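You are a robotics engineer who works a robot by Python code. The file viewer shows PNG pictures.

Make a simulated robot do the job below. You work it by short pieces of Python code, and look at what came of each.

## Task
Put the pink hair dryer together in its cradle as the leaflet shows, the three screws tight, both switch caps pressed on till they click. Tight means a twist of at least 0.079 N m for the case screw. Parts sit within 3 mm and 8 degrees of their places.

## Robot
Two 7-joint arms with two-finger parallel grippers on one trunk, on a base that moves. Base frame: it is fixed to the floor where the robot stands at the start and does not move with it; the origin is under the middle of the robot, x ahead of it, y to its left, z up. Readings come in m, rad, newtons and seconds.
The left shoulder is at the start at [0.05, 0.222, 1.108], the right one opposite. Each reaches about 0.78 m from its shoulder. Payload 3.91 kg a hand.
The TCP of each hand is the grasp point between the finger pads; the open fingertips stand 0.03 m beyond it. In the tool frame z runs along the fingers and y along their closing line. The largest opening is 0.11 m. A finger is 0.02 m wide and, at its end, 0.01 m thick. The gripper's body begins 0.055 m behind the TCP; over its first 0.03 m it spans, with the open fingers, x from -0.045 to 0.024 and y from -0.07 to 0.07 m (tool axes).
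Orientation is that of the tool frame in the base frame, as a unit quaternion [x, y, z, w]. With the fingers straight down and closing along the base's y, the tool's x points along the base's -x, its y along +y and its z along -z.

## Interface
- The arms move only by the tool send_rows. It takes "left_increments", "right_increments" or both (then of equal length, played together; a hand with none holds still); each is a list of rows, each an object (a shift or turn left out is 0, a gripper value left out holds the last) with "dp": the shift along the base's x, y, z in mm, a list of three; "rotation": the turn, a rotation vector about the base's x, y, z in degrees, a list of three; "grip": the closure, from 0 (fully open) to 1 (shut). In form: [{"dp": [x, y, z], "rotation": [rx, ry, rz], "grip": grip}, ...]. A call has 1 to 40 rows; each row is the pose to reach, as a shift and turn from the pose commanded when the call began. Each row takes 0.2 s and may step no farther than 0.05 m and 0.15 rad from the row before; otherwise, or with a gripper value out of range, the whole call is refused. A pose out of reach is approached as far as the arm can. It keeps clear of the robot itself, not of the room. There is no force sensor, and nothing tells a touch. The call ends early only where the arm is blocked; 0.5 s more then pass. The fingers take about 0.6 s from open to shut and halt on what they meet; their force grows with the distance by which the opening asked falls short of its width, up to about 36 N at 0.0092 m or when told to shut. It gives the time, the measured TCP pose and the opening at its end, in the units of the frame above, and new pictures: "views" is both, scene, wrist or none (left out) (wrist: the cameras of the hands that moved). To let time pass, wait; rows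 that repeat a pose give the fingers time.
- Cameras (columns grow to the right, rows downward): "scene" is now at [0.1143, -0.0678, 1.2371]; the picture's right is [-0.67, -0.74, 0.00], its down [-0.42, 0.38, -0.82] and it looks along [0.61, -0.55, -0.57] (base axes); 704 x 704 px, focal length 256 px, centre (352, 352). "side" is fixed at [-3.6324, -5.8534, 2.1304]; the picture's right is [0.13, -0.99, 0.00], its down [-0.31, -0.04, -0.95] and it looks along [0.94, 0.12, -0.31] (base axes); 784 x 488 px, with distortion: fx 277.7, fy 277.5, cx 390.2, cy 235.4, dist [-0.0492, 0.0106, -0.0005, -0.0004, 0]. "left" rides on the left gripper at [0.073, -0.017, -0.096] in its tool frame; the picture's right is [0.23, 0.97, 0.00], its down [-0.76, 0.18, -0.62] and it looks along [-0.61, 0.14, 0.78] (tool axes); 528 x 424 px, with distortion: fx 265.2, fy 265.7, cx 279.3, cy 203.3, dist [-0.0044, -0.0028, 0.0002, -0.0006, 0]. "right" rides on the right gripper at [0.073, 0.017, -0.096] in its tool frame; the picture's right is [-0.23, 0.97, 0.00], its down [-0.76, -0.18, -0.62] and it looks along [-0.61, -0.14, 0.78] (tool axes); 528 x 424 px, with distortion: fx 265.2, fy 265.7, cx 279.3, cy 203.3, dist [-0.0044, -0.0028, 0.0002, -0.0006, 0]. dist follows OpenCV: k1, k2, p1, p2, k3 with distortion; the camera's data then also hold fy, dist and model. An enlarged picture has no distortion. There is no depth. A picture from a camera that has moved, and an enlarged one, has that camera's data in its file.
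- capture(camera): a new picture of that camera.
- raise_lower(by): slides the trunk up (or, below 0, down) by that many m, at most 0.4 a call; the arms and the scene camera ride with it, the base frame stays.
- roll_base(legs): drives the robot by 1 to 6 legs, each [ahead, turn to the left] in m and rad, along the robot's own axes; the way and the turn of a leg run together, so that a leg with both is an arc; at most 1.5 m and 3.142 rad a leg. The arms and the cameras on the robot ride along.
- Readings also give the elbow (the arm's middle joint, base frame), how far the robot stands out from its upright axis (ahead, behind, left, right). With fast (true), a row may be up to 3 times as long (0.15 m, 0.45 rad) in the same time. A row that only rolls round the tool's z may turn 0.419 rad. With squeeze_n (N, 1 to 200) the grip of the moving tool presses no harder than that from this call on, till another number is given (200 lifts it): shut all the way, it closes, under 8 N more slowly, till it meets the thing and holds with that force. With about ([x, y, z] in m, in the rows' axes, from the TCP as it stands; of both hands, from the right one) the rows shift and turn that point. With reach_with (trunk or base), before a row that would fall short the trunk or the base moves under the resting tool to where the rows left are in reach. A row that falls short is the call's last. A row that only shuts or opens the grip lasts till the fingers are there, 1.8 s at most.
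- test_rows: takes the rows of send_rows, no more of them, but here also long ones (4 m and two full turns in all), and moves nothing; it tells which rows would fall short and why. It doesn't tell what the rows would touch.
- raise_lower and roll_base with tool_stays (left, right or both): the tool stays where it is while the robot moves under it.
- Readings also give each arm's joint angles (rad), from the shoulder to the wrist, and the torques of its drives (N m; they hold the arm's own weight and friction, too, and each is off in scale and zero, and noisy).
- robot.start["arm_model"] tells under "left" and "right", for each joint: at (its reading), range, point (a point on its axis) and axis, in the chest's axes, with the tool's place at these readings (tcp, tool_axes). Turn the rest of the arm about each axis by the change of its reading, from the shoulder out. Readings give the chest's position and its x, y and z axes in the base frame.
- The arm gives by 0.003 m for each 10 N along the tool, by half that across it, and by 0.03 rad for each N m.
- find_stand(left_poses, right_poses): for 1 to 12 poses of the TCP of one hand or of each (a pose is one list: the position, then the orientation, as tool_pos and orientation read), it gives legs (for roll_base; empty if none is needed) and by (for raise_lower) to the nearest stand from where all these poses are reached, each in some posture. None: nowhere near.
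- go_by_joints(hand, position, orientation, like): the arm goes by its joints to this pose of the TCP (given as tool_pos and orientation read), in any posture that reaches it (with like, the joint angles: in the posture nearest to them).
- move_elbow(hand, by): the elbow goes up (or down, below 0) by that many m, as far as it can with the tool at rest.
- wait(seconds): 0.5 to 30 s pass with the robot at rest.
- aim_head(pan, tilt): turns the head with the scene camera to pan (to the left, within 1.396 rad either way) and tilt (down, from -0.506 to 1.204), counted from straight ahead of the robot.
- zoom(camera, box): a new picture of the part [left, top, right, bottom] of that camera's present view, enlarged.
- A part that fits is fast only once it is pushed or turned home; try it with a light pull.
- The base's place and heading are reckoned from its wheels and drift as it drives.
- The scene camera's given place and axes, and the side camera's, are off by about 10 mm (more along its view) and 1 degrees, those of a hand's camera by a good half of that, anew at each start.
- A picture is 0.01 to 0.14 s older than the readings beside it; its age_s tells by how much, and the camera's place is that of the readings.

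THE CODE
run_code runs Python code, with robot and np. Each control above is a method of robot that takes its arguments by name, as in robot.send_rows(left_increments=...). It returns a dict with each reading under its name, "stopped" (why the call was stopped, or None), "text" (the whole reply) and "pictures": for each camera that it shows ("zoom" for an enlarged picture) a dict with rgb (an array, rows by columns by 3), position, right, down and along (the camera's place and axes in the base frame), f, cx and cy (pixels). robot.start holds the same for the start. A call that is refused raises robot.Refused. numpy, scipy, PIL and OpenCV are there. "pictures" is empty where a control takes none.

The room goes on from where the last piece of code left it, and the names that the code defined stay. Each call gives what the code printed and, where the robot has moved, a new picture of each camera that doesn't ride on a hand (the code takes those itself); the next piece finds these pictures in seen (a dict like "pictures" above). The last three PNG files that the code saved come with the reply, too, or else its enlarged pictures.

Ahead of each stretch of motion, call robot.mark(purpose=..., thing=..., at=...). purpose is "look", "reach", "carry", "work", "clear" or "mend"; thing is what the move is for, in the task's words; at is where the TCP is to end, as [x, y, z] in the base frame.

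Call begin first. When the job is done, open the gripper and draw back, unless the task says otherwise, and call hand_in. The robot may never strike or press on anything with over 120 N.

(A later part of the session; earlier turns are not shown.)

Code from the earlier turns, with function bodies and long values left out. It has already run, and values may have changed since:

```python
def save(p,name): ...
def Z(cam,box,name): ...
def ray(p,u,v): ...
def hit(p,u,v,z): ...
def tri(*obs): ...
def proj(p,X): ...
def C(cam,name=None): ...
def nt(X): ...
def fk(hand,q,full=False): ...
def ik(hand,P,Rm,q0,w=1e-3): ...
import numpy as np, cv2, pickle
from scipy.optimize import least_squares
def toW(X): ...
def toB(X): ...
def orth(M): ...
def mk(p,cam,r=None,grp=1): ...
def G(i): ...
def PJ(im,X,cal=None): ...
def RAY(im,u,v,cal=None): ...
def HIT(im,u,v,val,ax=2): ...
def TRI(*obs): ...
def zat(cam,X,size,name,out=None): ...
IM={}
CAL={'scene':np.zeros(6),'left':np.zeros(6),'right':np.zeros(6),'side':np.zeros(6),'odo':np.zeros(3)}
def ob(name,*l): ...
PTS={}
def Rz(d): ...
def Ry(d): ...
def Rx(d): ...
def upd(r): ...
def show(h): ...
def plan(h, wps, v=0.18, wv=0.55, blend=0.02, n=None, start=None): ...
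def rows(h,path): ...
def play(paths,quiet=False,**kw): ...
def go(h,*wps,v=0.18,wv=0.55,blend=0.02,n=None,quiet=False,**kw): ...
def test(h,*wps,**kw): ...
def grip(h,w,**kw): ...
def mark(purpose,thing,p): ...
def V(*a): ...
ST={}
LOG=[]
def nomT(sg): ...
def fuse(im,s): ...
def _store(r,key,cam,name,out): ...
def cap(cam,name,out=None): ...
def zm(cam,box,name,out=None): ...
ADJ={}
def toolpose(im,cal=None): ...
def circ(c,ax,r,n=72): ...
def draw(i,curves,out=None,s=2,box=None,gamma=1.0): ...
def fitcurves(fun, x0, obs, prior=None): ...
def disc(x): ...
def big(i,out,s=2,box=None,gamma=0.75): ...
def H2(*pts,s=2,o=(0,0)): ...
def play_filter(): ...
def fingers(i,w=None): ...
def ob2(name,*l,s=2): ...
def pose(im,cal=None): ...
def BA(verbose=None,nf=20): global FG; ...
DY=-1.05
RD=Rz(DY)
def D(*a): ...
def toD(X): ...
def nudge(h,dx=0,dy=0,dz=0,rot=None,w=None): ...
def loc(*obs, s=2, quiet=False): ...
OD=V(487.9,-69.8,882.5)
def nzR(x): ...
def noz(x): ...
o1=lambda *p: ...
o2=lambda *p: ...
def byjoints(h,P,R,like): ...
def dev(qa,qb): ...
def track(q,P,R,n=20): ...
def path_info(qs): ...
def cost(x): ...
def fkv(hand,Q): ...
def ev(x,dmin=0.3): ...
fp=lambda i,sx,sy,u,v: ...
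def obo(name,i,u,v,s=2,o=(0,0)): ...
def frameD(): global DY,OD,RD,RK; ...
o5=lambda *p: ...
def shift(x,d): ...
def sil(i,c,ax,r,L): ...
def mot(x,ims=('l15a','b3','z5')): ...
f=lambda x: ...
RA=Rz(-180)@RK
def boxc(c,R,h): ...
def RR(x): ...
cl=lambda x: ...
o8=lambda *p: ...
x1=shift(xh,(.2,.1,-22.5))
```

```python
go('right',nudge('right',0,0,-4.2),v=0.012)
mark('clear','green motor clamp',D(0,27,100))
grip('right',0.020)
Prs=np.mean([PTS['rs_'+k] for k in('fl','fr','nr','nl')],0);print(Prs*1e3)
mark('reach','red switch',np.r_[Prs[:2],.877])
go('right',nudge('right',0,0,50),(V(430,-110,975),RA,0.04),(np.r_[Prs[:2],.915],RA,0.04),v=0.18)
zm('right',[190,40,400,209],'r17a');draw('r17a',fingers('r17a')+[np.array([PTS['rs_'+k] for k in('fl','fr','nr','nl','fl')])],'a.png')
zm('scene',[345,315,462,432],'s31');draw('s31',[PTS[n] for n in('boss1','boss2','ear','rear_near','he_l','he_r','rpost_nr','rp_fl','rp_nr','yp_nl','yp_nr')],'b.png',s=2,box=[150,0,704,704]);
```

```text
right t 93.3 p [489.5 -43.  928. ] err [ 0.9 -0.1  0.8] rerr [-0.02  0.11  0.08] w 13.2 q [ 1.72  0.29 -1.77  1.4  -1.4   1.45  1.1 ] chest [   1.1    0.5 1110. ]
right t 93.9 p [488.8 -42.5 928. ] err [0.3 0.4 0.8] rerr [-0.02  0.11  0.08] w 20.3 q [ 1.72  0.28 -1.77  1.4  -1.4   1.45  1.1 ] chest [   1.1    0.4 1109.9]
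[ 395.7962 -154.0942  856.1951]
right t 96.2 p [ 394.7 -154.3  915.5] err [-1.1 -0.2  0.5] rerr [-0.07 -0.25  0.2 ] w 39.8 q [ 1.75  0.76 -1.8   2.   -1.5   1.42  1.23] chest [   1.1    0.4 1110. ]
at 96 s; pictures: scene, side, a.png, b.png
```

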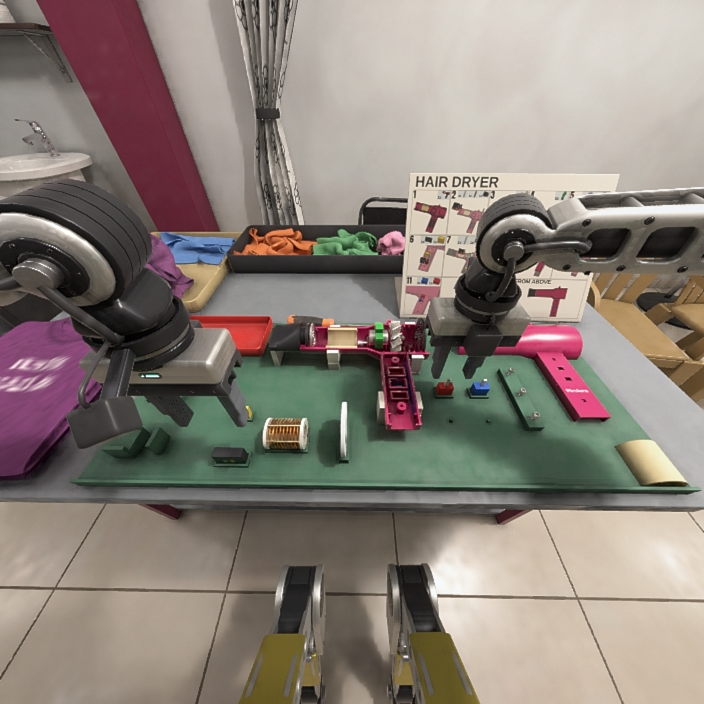

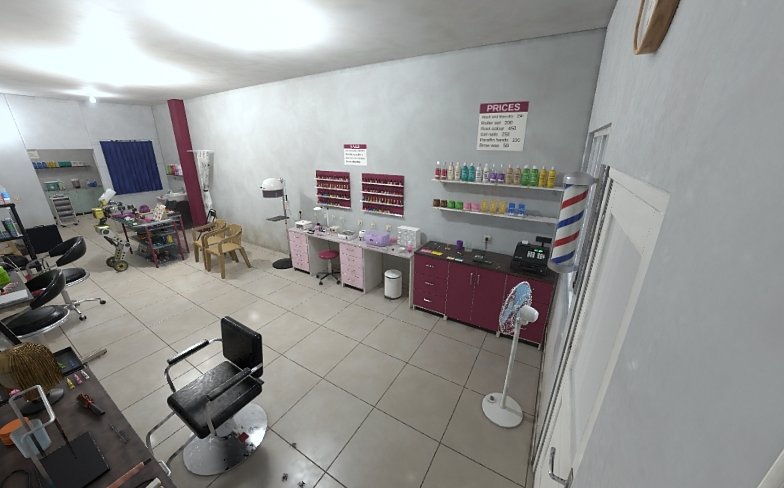

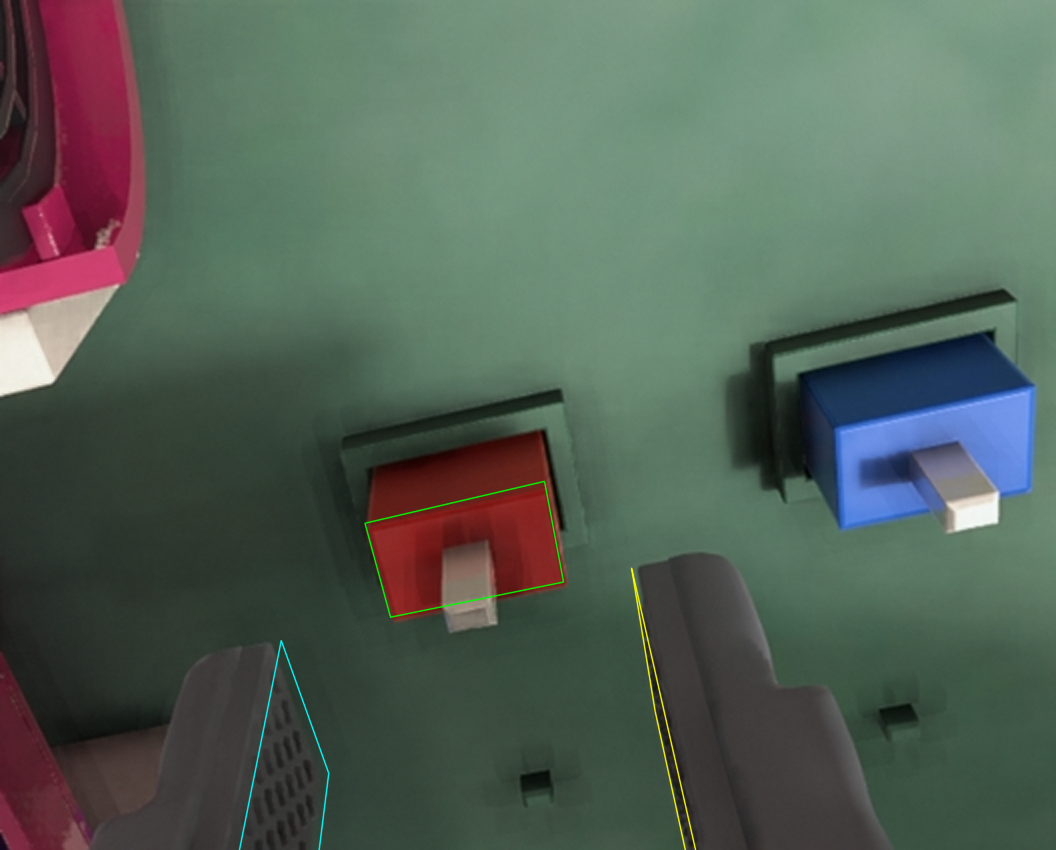

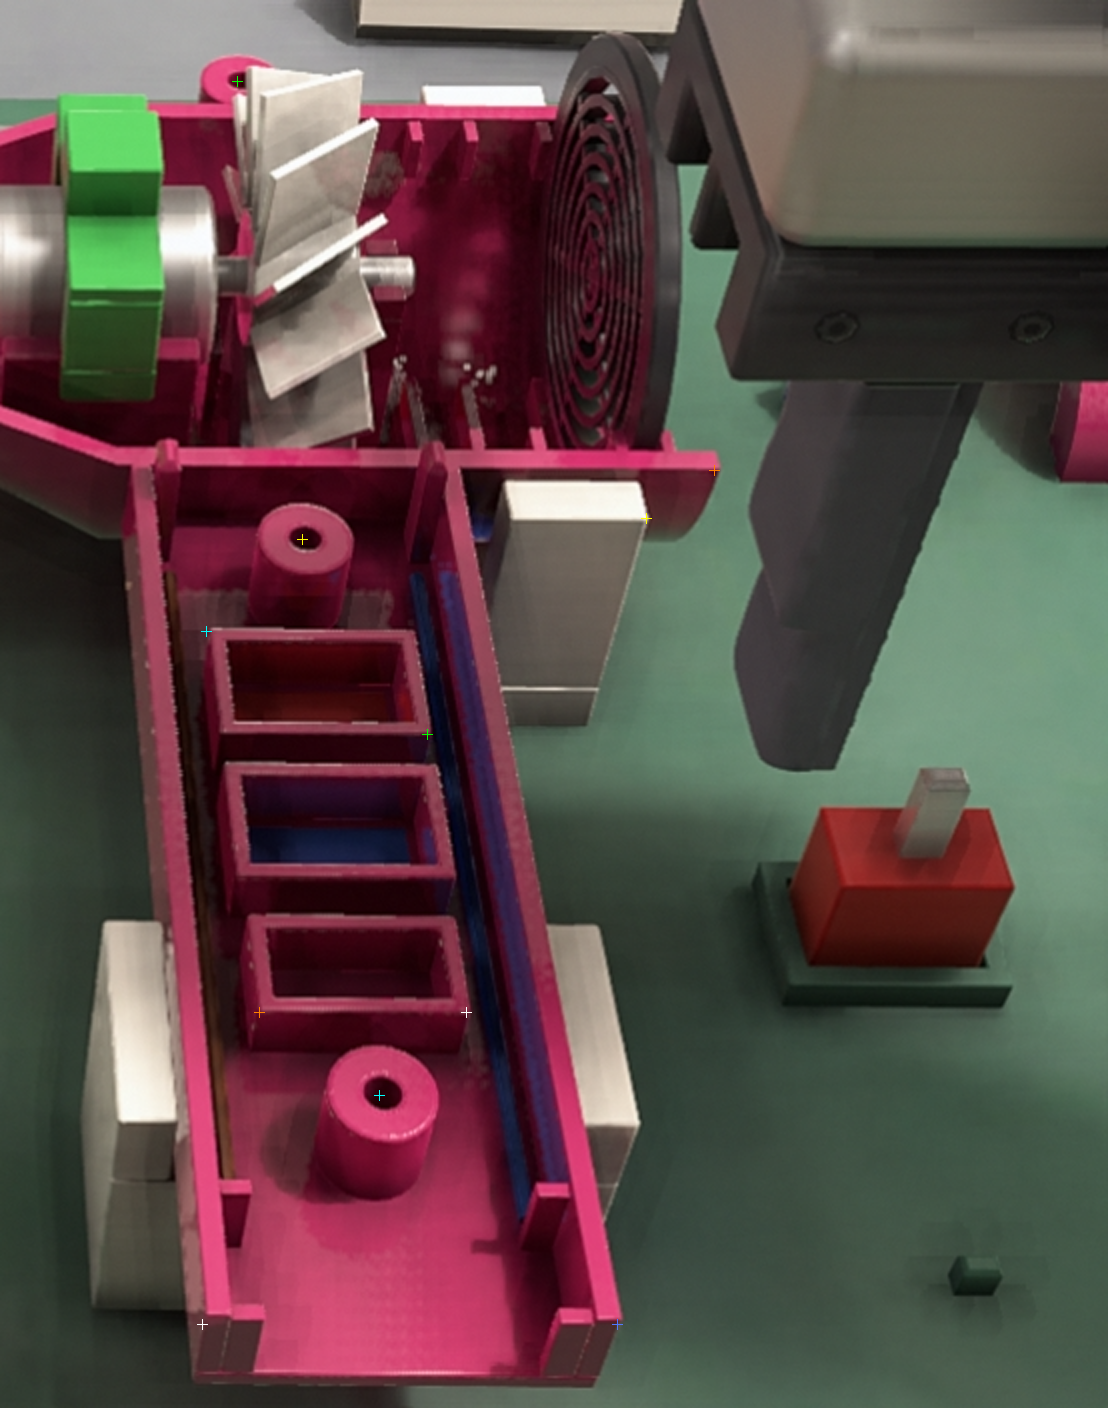

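```python
Pg=np.r_[Prs[:2],.8784]
go('right',(Pg,RA,0.036),v=0.08)
grip('right',0.0,squeeze_n=22)
zm('right',[215,80,385,216],'r18a')
mark('carry','red switch',D(-78.9,0,33))
go('right',Pg+V(0,0,45),D(-85,-35,72),D(-78.9,0,62),D(-78.9,0,50),v=0.13)
zm('right',[190,40,400,209],'r19a');big('r19a','a.png')
zm('scene',[345,315,462,432],'s32');big('s32','b.png',s=3,box=[170,180,520,500]);
```

```text
right t 97.6 p [ 396.4 -154.4  876.6] err [ 0.7 -0.3 -1.8] rerr [-0.18 -0.27  0.2 ] w 36.9 q [ 1.71  0.75 -1.87  1.99 -1.56  1.34  1.24] chest [   0.4    0.3 1107. ]
right t 98.6 p [ 396.3 -154.5  876.6] err [ 0.5 -0.4 -1.8] rerr [-0.18 -0.27  0.2 ] w 23.0 q [ 1.71  0.75 -1.87  1.99 -1.56  1.34  1.24] chest [   0.5    0.2 1107. ]
right t 100.6 p [410.  -68.6 930.4] err [ 0.7 -0.2 -1. ] rerr [-0.18 -0.27  0.2 ] w 23.0 q [ 1.78  0.47 -1.78  1.82 -1.42  1.42  1.34] chest [   0.5    0.2 1107.3]
at 101 s; pictures: scene, side, a.png, b.png
```

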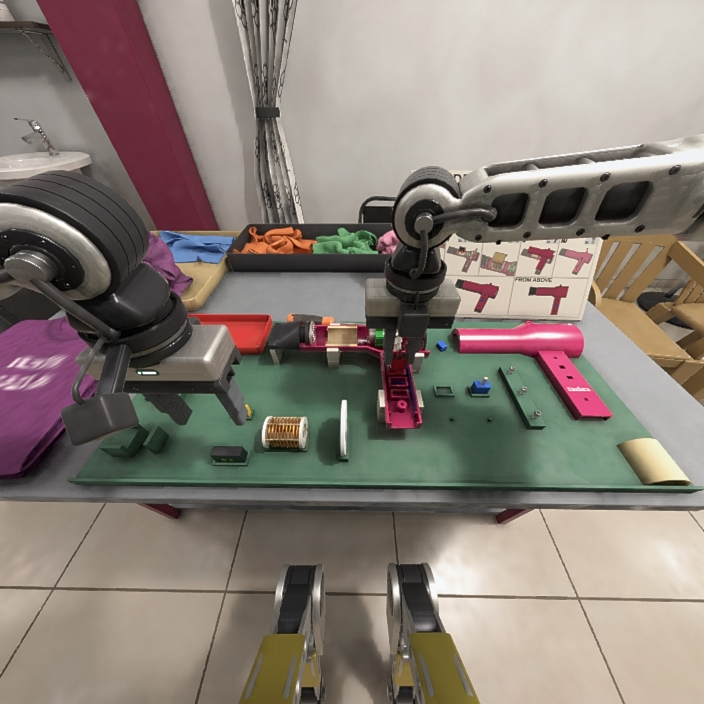

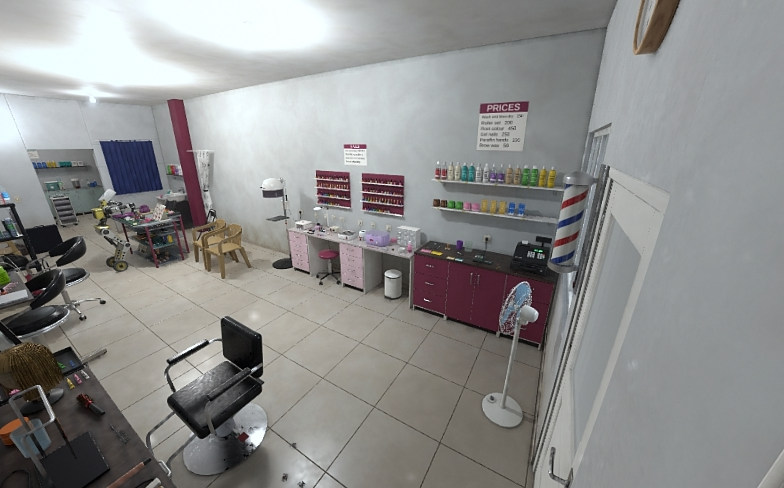

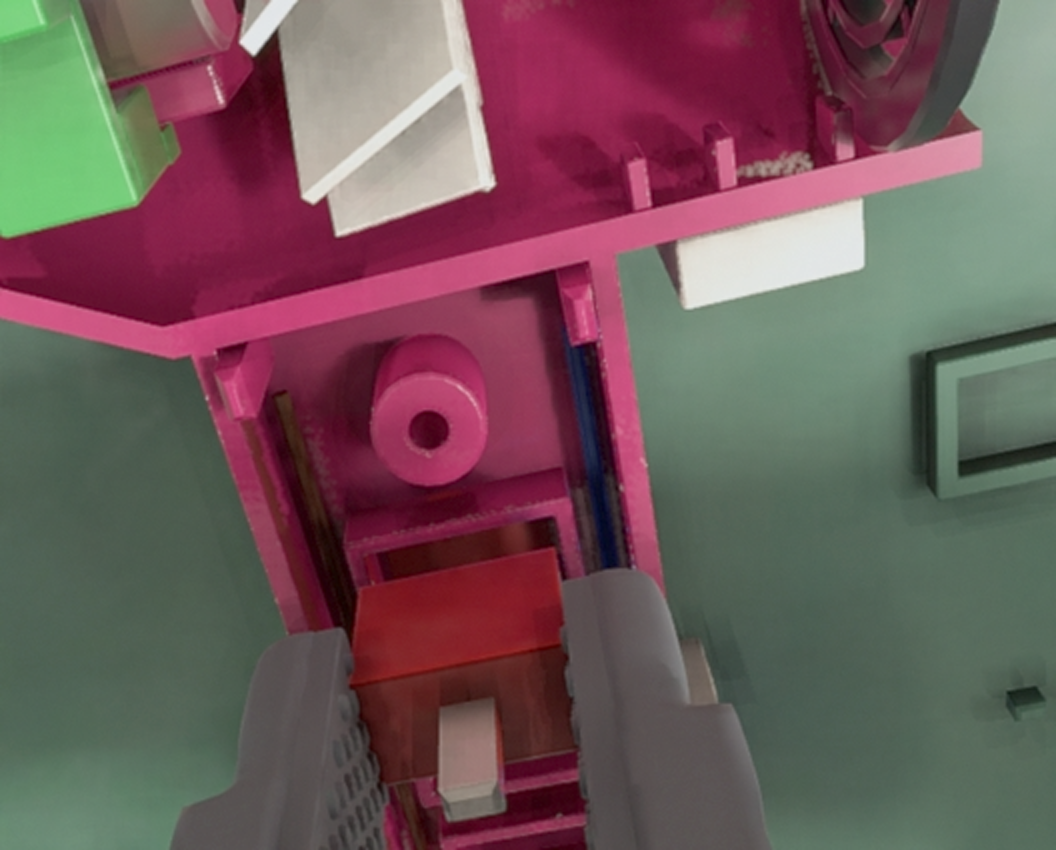

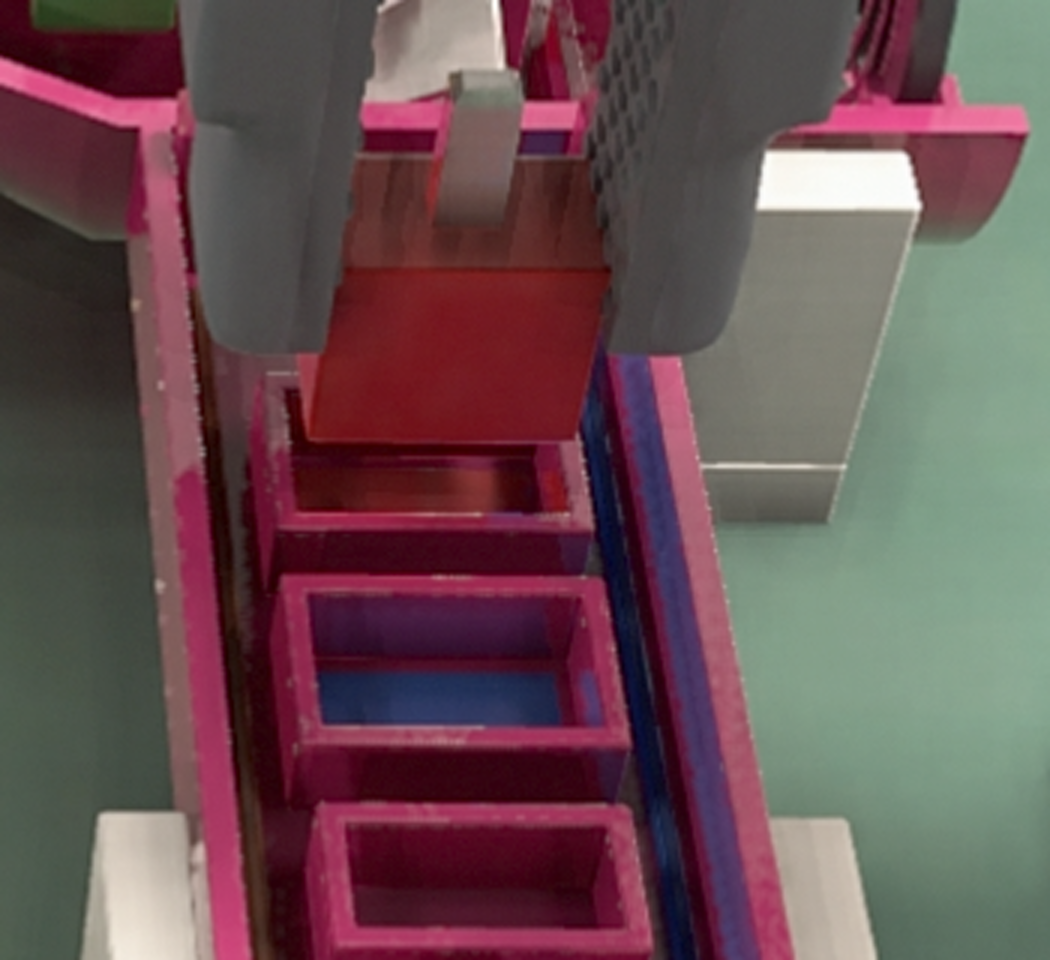

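```python
def loc(*obs,s=2,o=(0,0),quiet=False,sp=.001):
    st=IM[obs[0][0]]['stop']; sc=st.startswith('scene')
    sg=np.array([.0003]*3+[sp]*3 if sc else [.0012]*3+[sp]*3)
    def f(x):
        cal=dict(CAL);cal['adj']={st:x};res=[]
        for i,X,u,v in obs:
            X=PTS[X] if isinstance(X,str) else X; im=IM[i]; sig=np.sqrt(1+(im['f']*.00015/np.linalg.norm(X-im['pos']))**2)
            res+=list((PJ(i,X,cal)-H2((u,v),s=s,o=o)[0])/sig)
        return np.r_[res,x/sg]
    q=least_squares(f,np.zeros(6),x_scale=1e-3);ADJ[st]=q.x
    if not quiet: print('adj',np.degrees(q.x[:3]).round(2),(q.x[3:]*1e3).round(2),'res',q.fun[:-6].round(1))
    if not sc:
        p,R=toolpose(obs[0][0]); print('tool in D',toD(p).round(2),'cmd',toD(IM[obs[0][0]]['cmd']['p']).round(2)); return p,R
p,R=loc(('r19a','boss1',429,431),('r19a','rear_near',981,167),('r19a','rp_fl',347,546),('r19a','rp_fr',571,499))
oo=(170,180);o3=lambda *p:H2(*p,s=3,o=oo)
loc(('s32','rear_near',1028,133),('s32','rp_nl',277,531),('s32','rp_nr',594,531),('s32','bp_fl',280,575),('s32','bp_fr',603,577),('s32','bp_nl',298,744),('s32','bp_nr',631,746),s=3,o=oo)
xh=fitcurves(cl,np.r_[(p+R@V(0,0,21.5))*1e3,DY,0,0,7,12,23.5],[('r19a',0,H2((351,684))),('r19a',1,H2((563,647))),('r19a',3,H2((384,782))),('r19a',4,H2((361,588))),('r19a',5,H2((556,547))),('s32',3,o3((343,268))),('s32',2,o3((610,268))),('s32',7,o3((308,441))),('s32',6,o3((574,441)))],[3,3,3,1,1,1,.3,.3,1]);print(xh,toD(V(*xh[:3])),'bottom',toD(np.mean(cl(xh)[4:8],0)))
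for k in('rp','bp','yp'): print(k,toD(np.mean([PTS[k+'_'+c] for c in('fl','fr','nr','nl')],0)))
print([toD(HIT('r19a',*H2(uv)[0],OD[2]-.0044)) for uv in((365,556),(555,516))],[toD(HIT('s32',*o3(uv)[0],OD[2]-.0044)) for uv in((297,514),(569,514))])
```

```text
adj [ 0.02 -0.01  0.  ] [0.4  1.09 0.02] res [ 1.2  1.2  0.  -0.6 -0.4  0.  -1.2 -0.7]
tool in D [-78.33   0.43  48.95] cmd [-78.9  -0.   50. ]
adj [0. 0. 0.] [ 0.33  0.29 -0.72] res [-0.6  0.1 -0.2 -0.1 -0.7 -0.3  0.6  1.1 -0.8  0.3  1.5 -0.4  0.  -0.6]
res [ 0.4  1.   2.  -1.9  0.1  1.3  1.7 -0.5 -0.3 -0.  -3.5  0.2 -0.9 -0.1 -0.1 -0.1 -0.7 -0.3  0.   0.  -0.   0.3 -0.5  0.3 -0.8 -0.6 -0.8]
sd [0.13 0.13 0.25 0.44 0.4  0.5  0.16 0.1  0.31]
[409.9046 -67.9439 908.7647  -0.9136  -0.4761   0.331    6.7733  11.812   22.7462] [-78.2432   0.3918  27.367 ] bottom [-78.3736   0.2021   4.622 ]
rp [-79.1499   0.0878  -4.2302]
bp [-103.1303   -0.1413   -3.9793]
yp [-126.2386   -0.1736   -3.9876]
[array([-71.8648,  12.493 ,  -4.4   ]), array([-71.9045, -12.041 ,  -4.4   ])] [array([-86.3266,  12.1444,  -4.4   ]), array([-86.1039, -12.5589,  -4.4   ])]
at 101 s; pictures: none, as the robot has not moved
```

```python
go('right',nudge('right',-0.65,-0.2,-6),nudge('right',-0.65,-0.2,-13),v=0.012)
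x1=shift(xh,(-.65,-.2,-13))
zm('right',[215,90,385,226],'r20a');draw('r20a',cl(x1)[8:]+[PTS['boss1'],PTS['rp_fl'],PTS['rp_fr']],'a.png')
zm('scene',[345,315,462,432],'s33');draw('s33',cl(x1)[8:]+[PTS['rp_nl'],PTS['rp_nr']],'b.png',s=4,box=[220,220,440,440]);
```

```text
right t 102.3 p [408.2 -68.2 919.1] err [-0.4  0.3  0.7] rerr [-0.18 -0.27  0.2 ] w 23.0 q [ 1.76  0.47 -1.79  1.83 -1.44  1.4   1.35] chest [   0.5    0.2 1107.3]
at 102 s; pictures: scene, side, a.png, b.png
```

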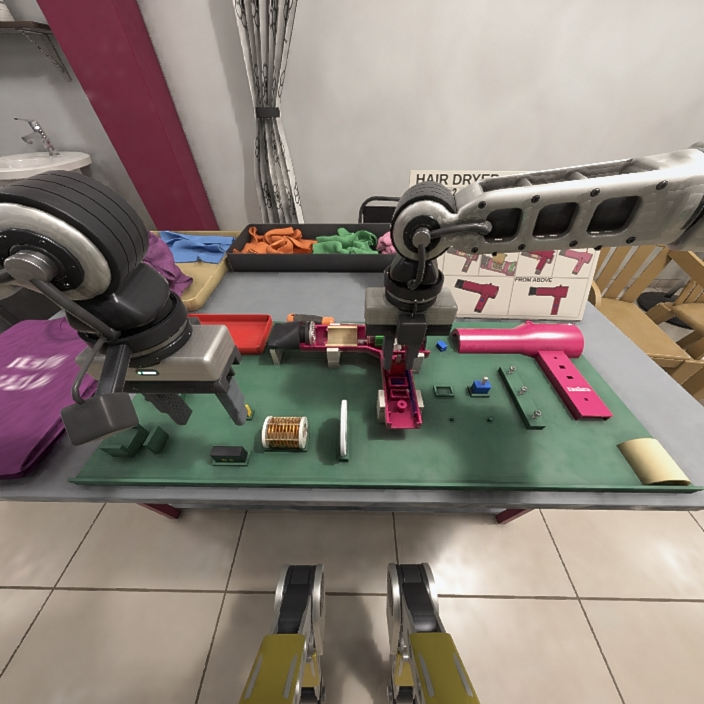

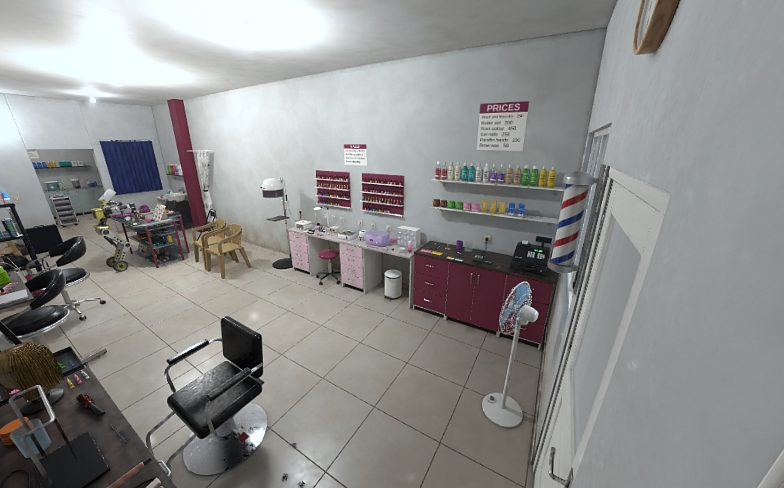

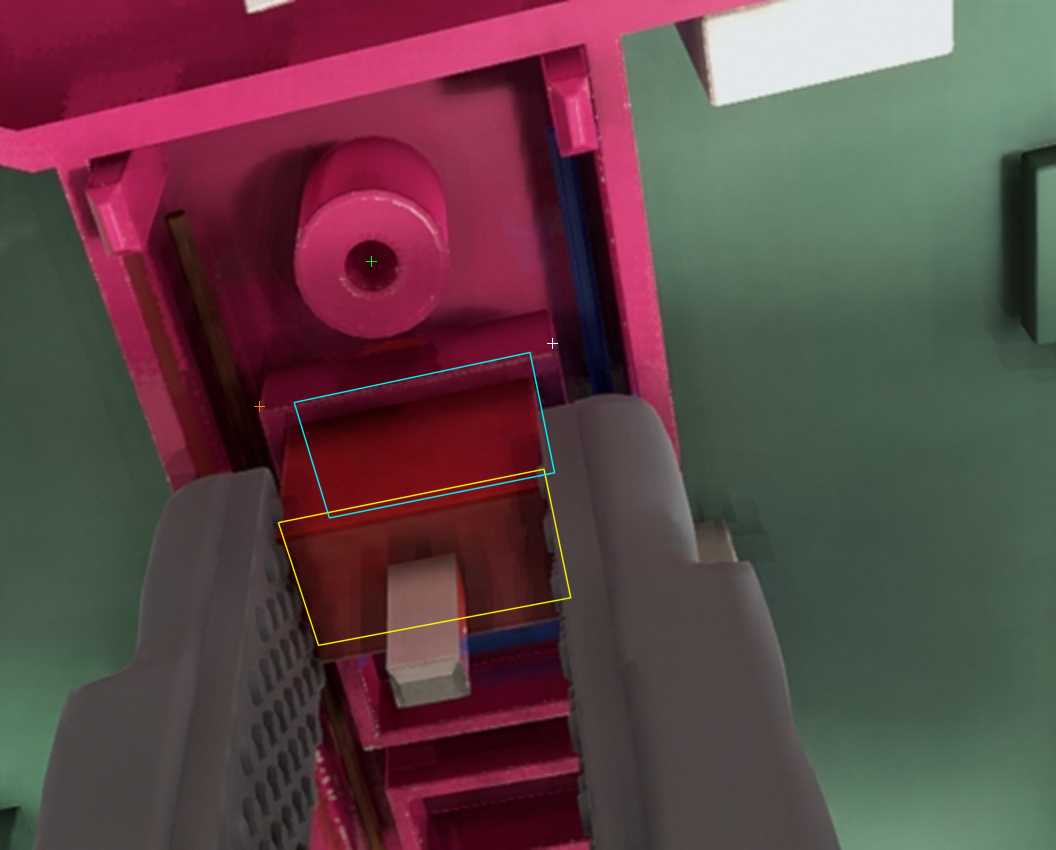

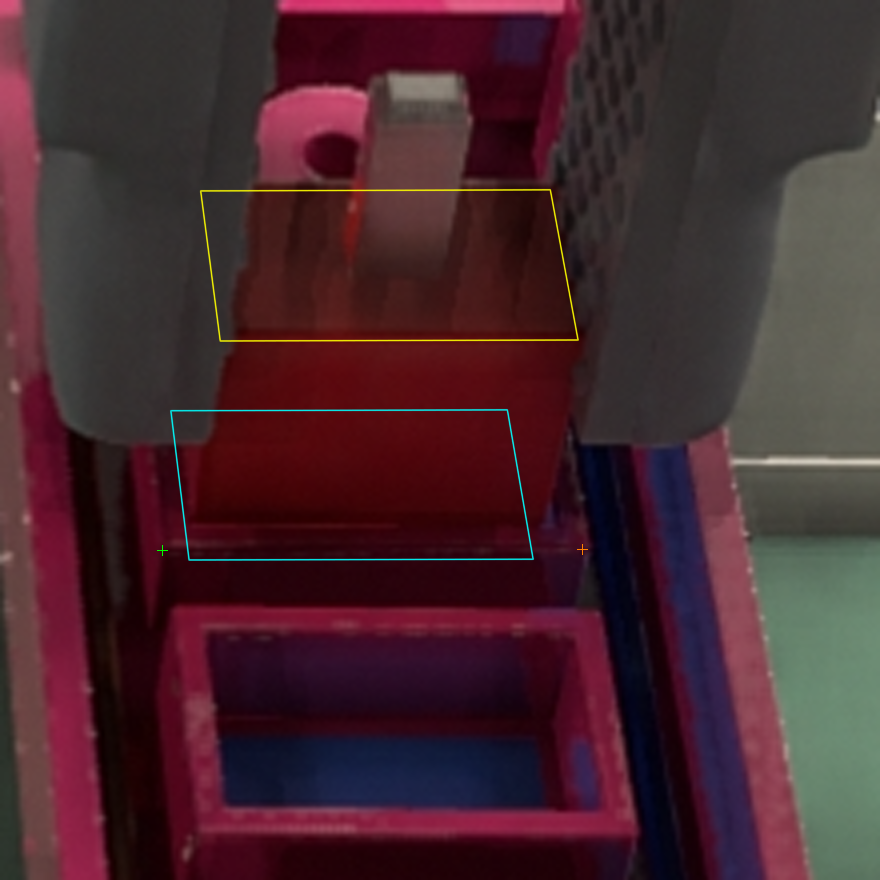

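```python
mark('work','red switch',D(-79,0,30))
go('right',nudge('right',0,0,-10.5),v=0.015);print(ST['right']['tq'])
x2=shift(x1,(0,0,-5))
zm('right',[215,90,385,226],'r21a');draw('r21a',cl(x2)[8:9]+[PTS['boss1'],PTS['rp_fl'],PTS['rp_fr']],'a.png')
zm('scene',[345,315,462,432],'s34');draw('s34',cl(x2)[8:9]+[PTS['rp_nl'],PTS['rp_nr']],'b.png',s=4,box=[220,220,440,440]);
```

```text
right t 103.7 p [408.6 -67.5 913.5] err [-0.   1.   5.6] rerr [-0.05 -0.36 -0.05] w 23.0 q [ 1.75  0.47 -1.8   1.83 -1.45  1.4   1.35] chest [  -1.     0.5 1105.9]
[ 7.73 -1.26  2.18 -0.74 -0.24 -0.63 -0.02]
at 104 s; pictures: scene, side, a.png, b.png
```

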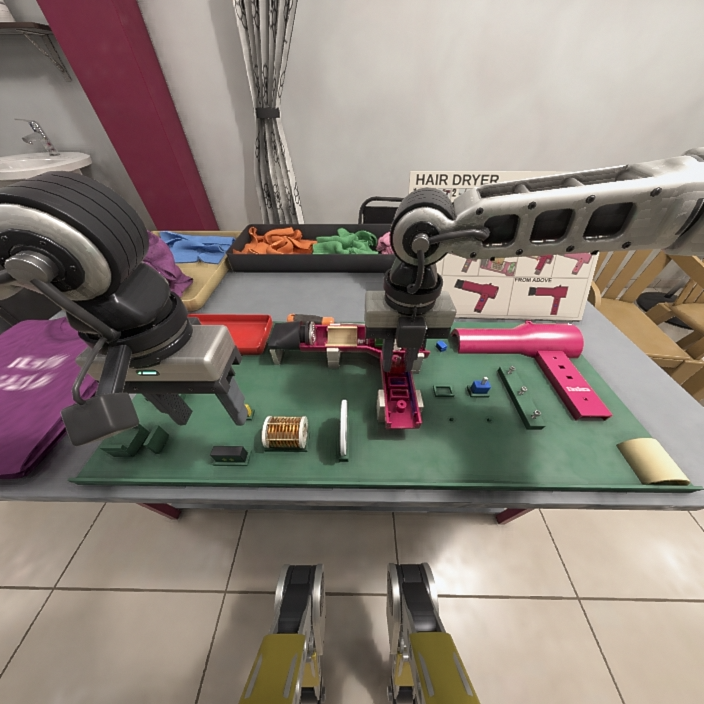

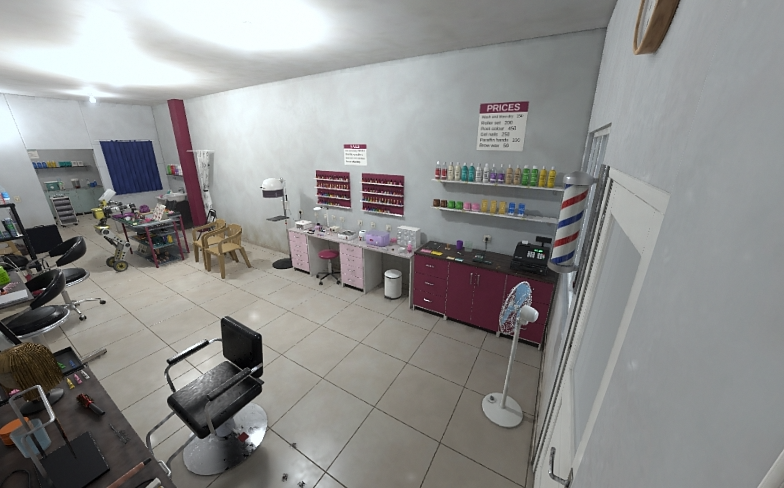

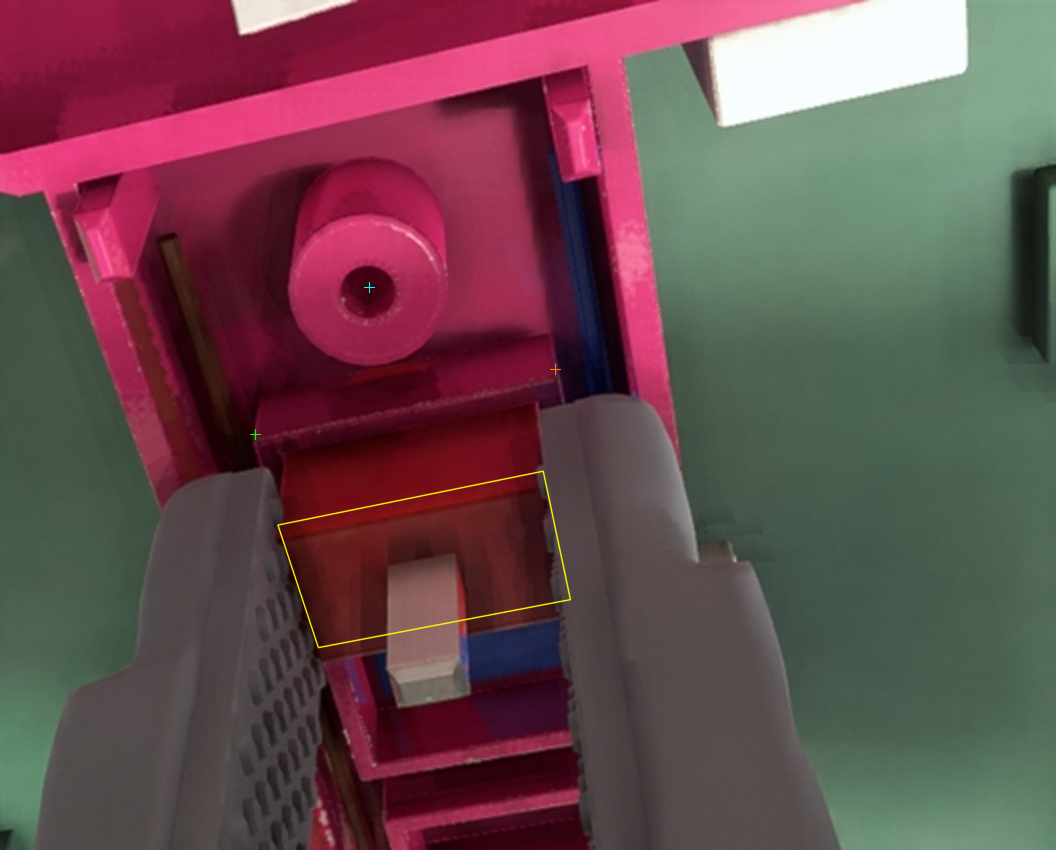

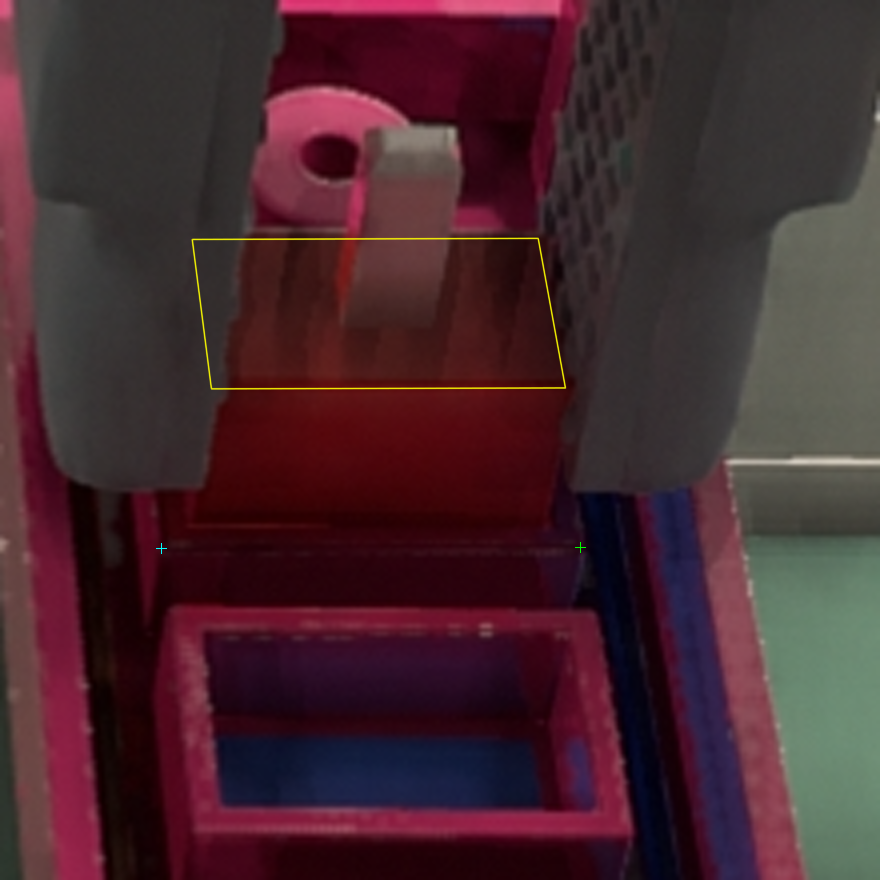

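```python
go('right',nudge('right',0,0,8.6),v=0.02);print(ST['right']['tq'])
zm('right',[215,90,385,226],'r22a');draw('r22a',cl(x2)[8:9]+[PTS['boss1'],PTS['rp_fl'],PTS['rp_fr']],'a.png')
zm('scene',[345,315,462,432],'s35');draw('s35',cl(x2)[8:9]+[PTS['rp_nl'],PTS['rp_nr']],'b.png',s=4,box=[220,220,440,440]);
```

```text
right t 105.1 p [408.2 -68.1 915. ] err [-0.4  0.4 -1.5] rerr [-0.25  0.07  0.2 ] w 23.0 q [ 1.76  0.47 -1.79  1.83 -1.44  1.4   1.34] chest [   1.     1.  1105.7]
[14.4   0.62  6.36 -0.75 -0.14 -0.12 -0.01]
at 105 s; pictures: scene, side, a.png, b.png
```

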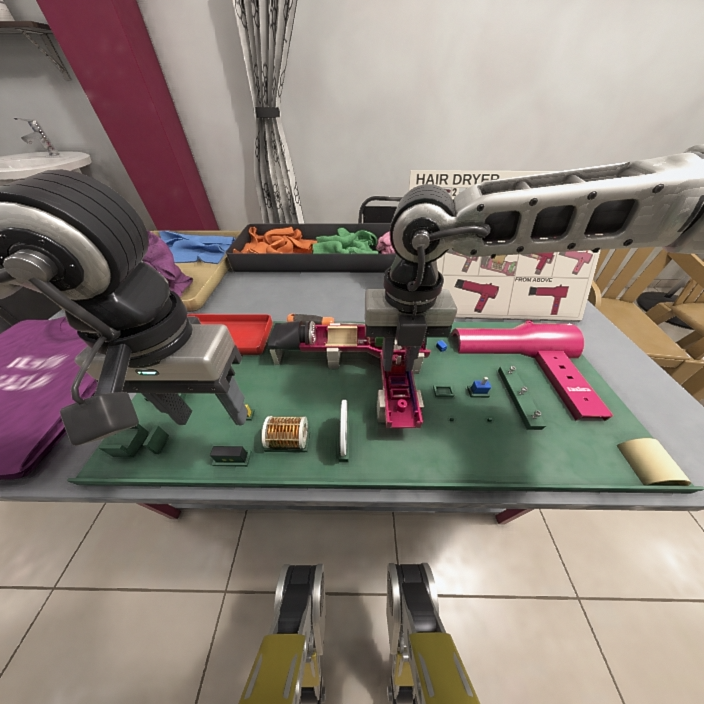

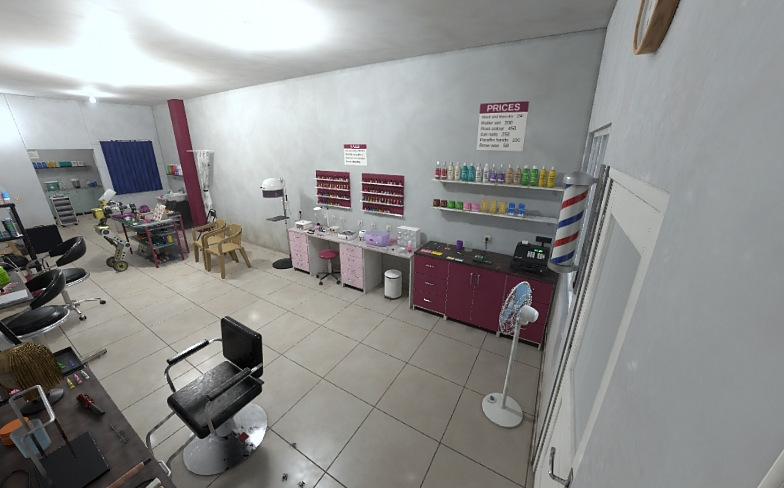

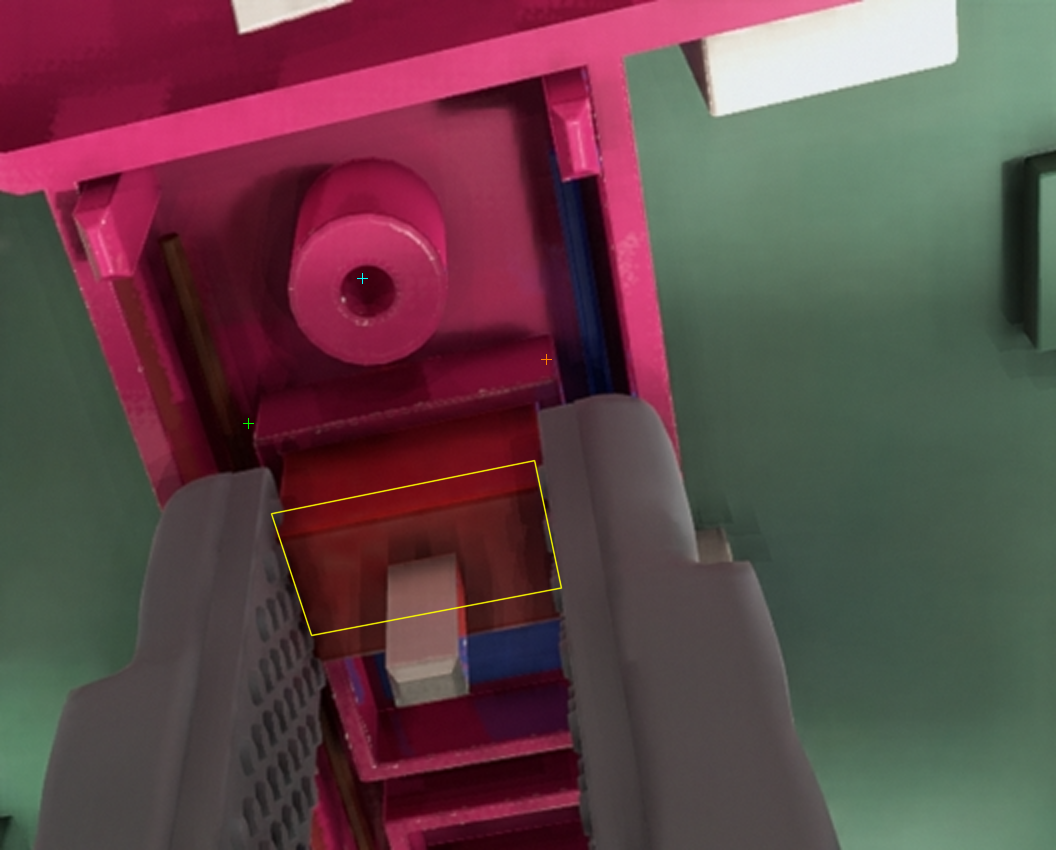

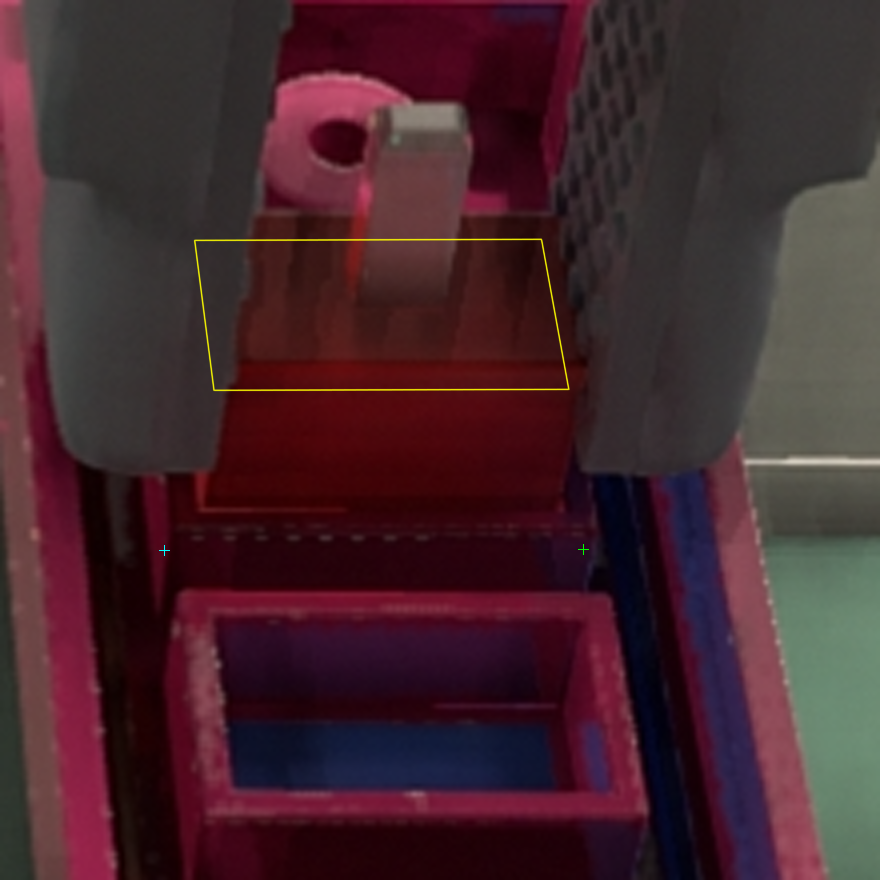

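```python
go('right',nudge('right',0,0,-4.0),v=0.015)
mark('clear','red switch',D(-79,0,70))
grip('right',0.032)
Pbs=V(394.4,-214.0,856.2)
q=np.array([HIT('r17a',*H2(uv)[0],.8562) for uv in ((835,429),(1036,385),(1031,491),(840,530))]);q0=np.array([HIT('r17a',*H2(uv)[0],.8562) for uv in ((369,529),(549,487),(567,587),(394,622))])
Pbs=q.mean(0)-q0.mean(0)+Prs;print(Pbs*1e3)
mark('reach','blue switch',np.r_[Pbs[:2],.8784])
go('right',nudge('right',0,0,38),(V(400,-140,950),RA,0.038),(np.r_[Pbs[:2],.935],RA,0.038),(np.r_[Pbs[:2],.908],RA,0.038),v=0.16)
zm('right',[190,40,400,209],'r23a');draw('r23a',fingers('r23a')+boxc(Pbs,RD,(7,12,23))[8:9],'a.png');
```

```text
right t 105.9 p [407.9 -67.7 913.6] err [-0.7  0.8  1.1] rerr [ 0.04 -0.23  0.2 ] w 23.0 q [ 1.75  0.47 -1.79  1.83 -1.46  1.39  1.35] chest [   0.6    0.9 1105.8]
right t 106.4 p [409.1 -69.  912.6] err [ 0.5 -0.5  0.1] rerr [0.11 0.02 0.2 ] w 31.9 q [ 1.75  0.47 -1.79  1.83 -1.45  1.4   1.35] chest [   0.8    1.  1105.7]
[ 394.5337 -213.899   856.1951]
right t 108.6 p [ 394.3 -214.3  907.6] err [-0.3 -0.4 -0.4] rerr [-0.11 -0.02  0.2 ] w 38.2 q [ 1.77  0.95 -1.84  2.03 -1.52  1.43  1.08] chest [   0.7    0.7 1108.2]
at 109 s; pictures: scene, side, a.png
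```

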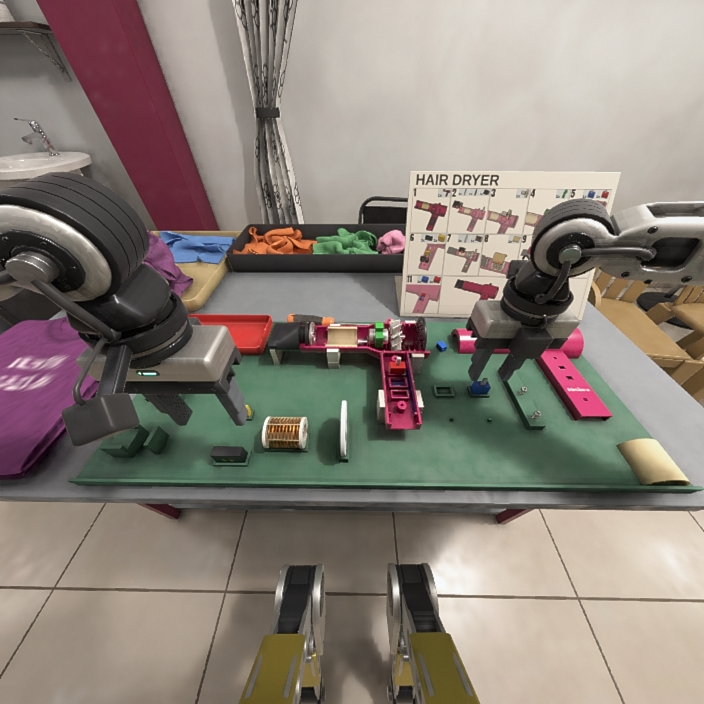

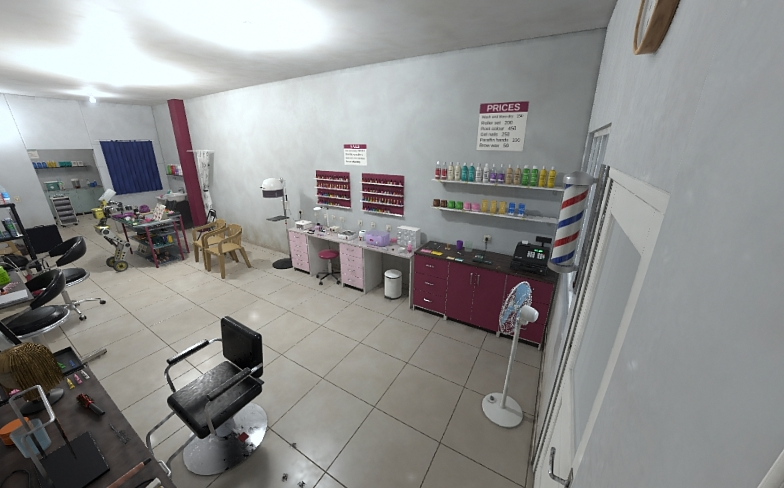

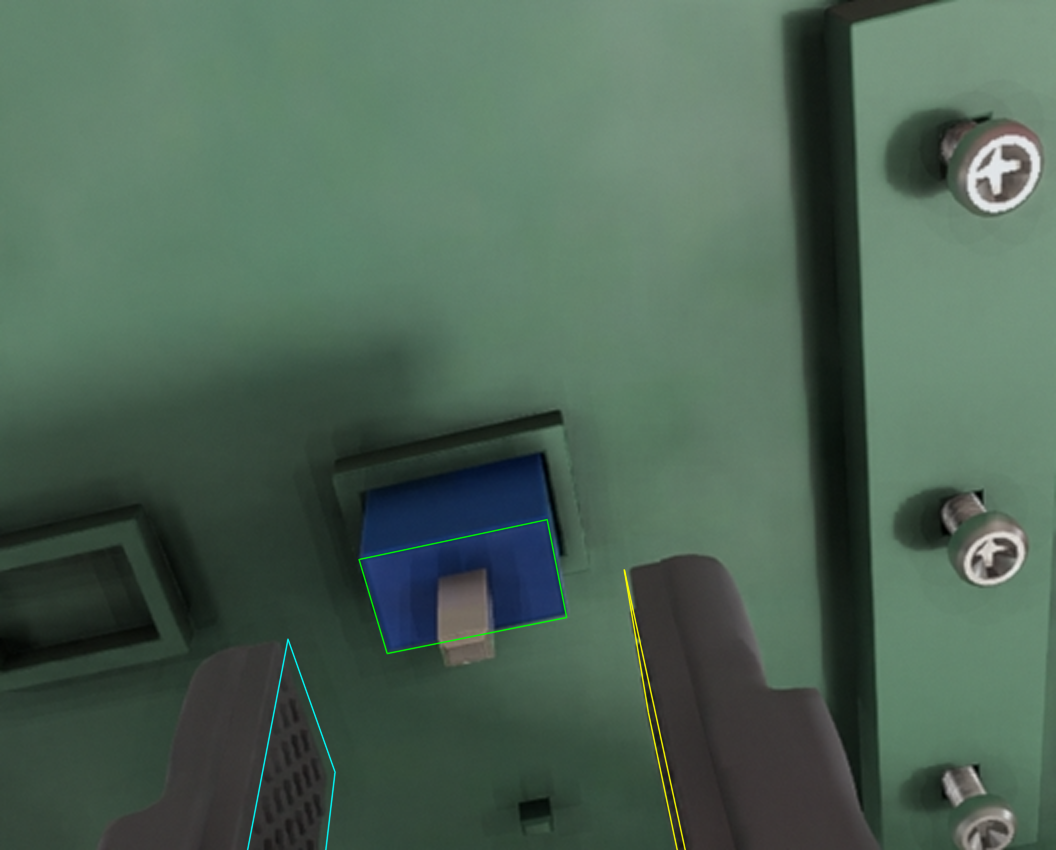

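```python
Pg=np.r_[Pbs[:2],.8784]
go('right',(Pg,RA,0.036),v=0.08)
grip('right',0.0,squeeze_n=22)
mark('carry','blue switch',D(-103.1,0,33))
go('right',Pg+V(0,0,40),D(-104,-50,68),D(-103.1,0,62),D(-103.1,0,49),v=0.13)
zm('right',[190,40,400,209],'r24a');big('r24a','a.png')
zm('scene',[345,335,462,452],'s36');big('s36','b.png',s=3,box=[170,140,520,480]);
```

```text
right t 109.7 p [ 394.1 -214.7  878.3] err [-0.4 -0.8 -0.1] rerr [-0.11 -0.02  0.2 ] w 36.2 q [ 1.7   0.94 -1.87  2.02 -1.58  1.37  1.09] chest [   0.7    0.7 1108.2]
right t 110.8 p [ 394.2 -214.8  878.3] err [-0.4 -0.9 -0.1] rerr [-0.11 -0.02  0.2 ] w 23.2 q [ 1.7   0.94 -1.87  2.02 -1.58  1.37  1.09] chest [   0.6    0.8 1108.2]
right t 113.3 p [386.2 -67.2 930.4] err [1.2 0.6 0. ] rerr [ 0.23  0.04 -0.05] w 23.2 q [ 1.78  0.49 -1.77  1.92 -1.43  1.42  1.42] chest [  -0.2    1.  1109.8]
at 113 s; pictures: scene, side, a.png, b.png
```

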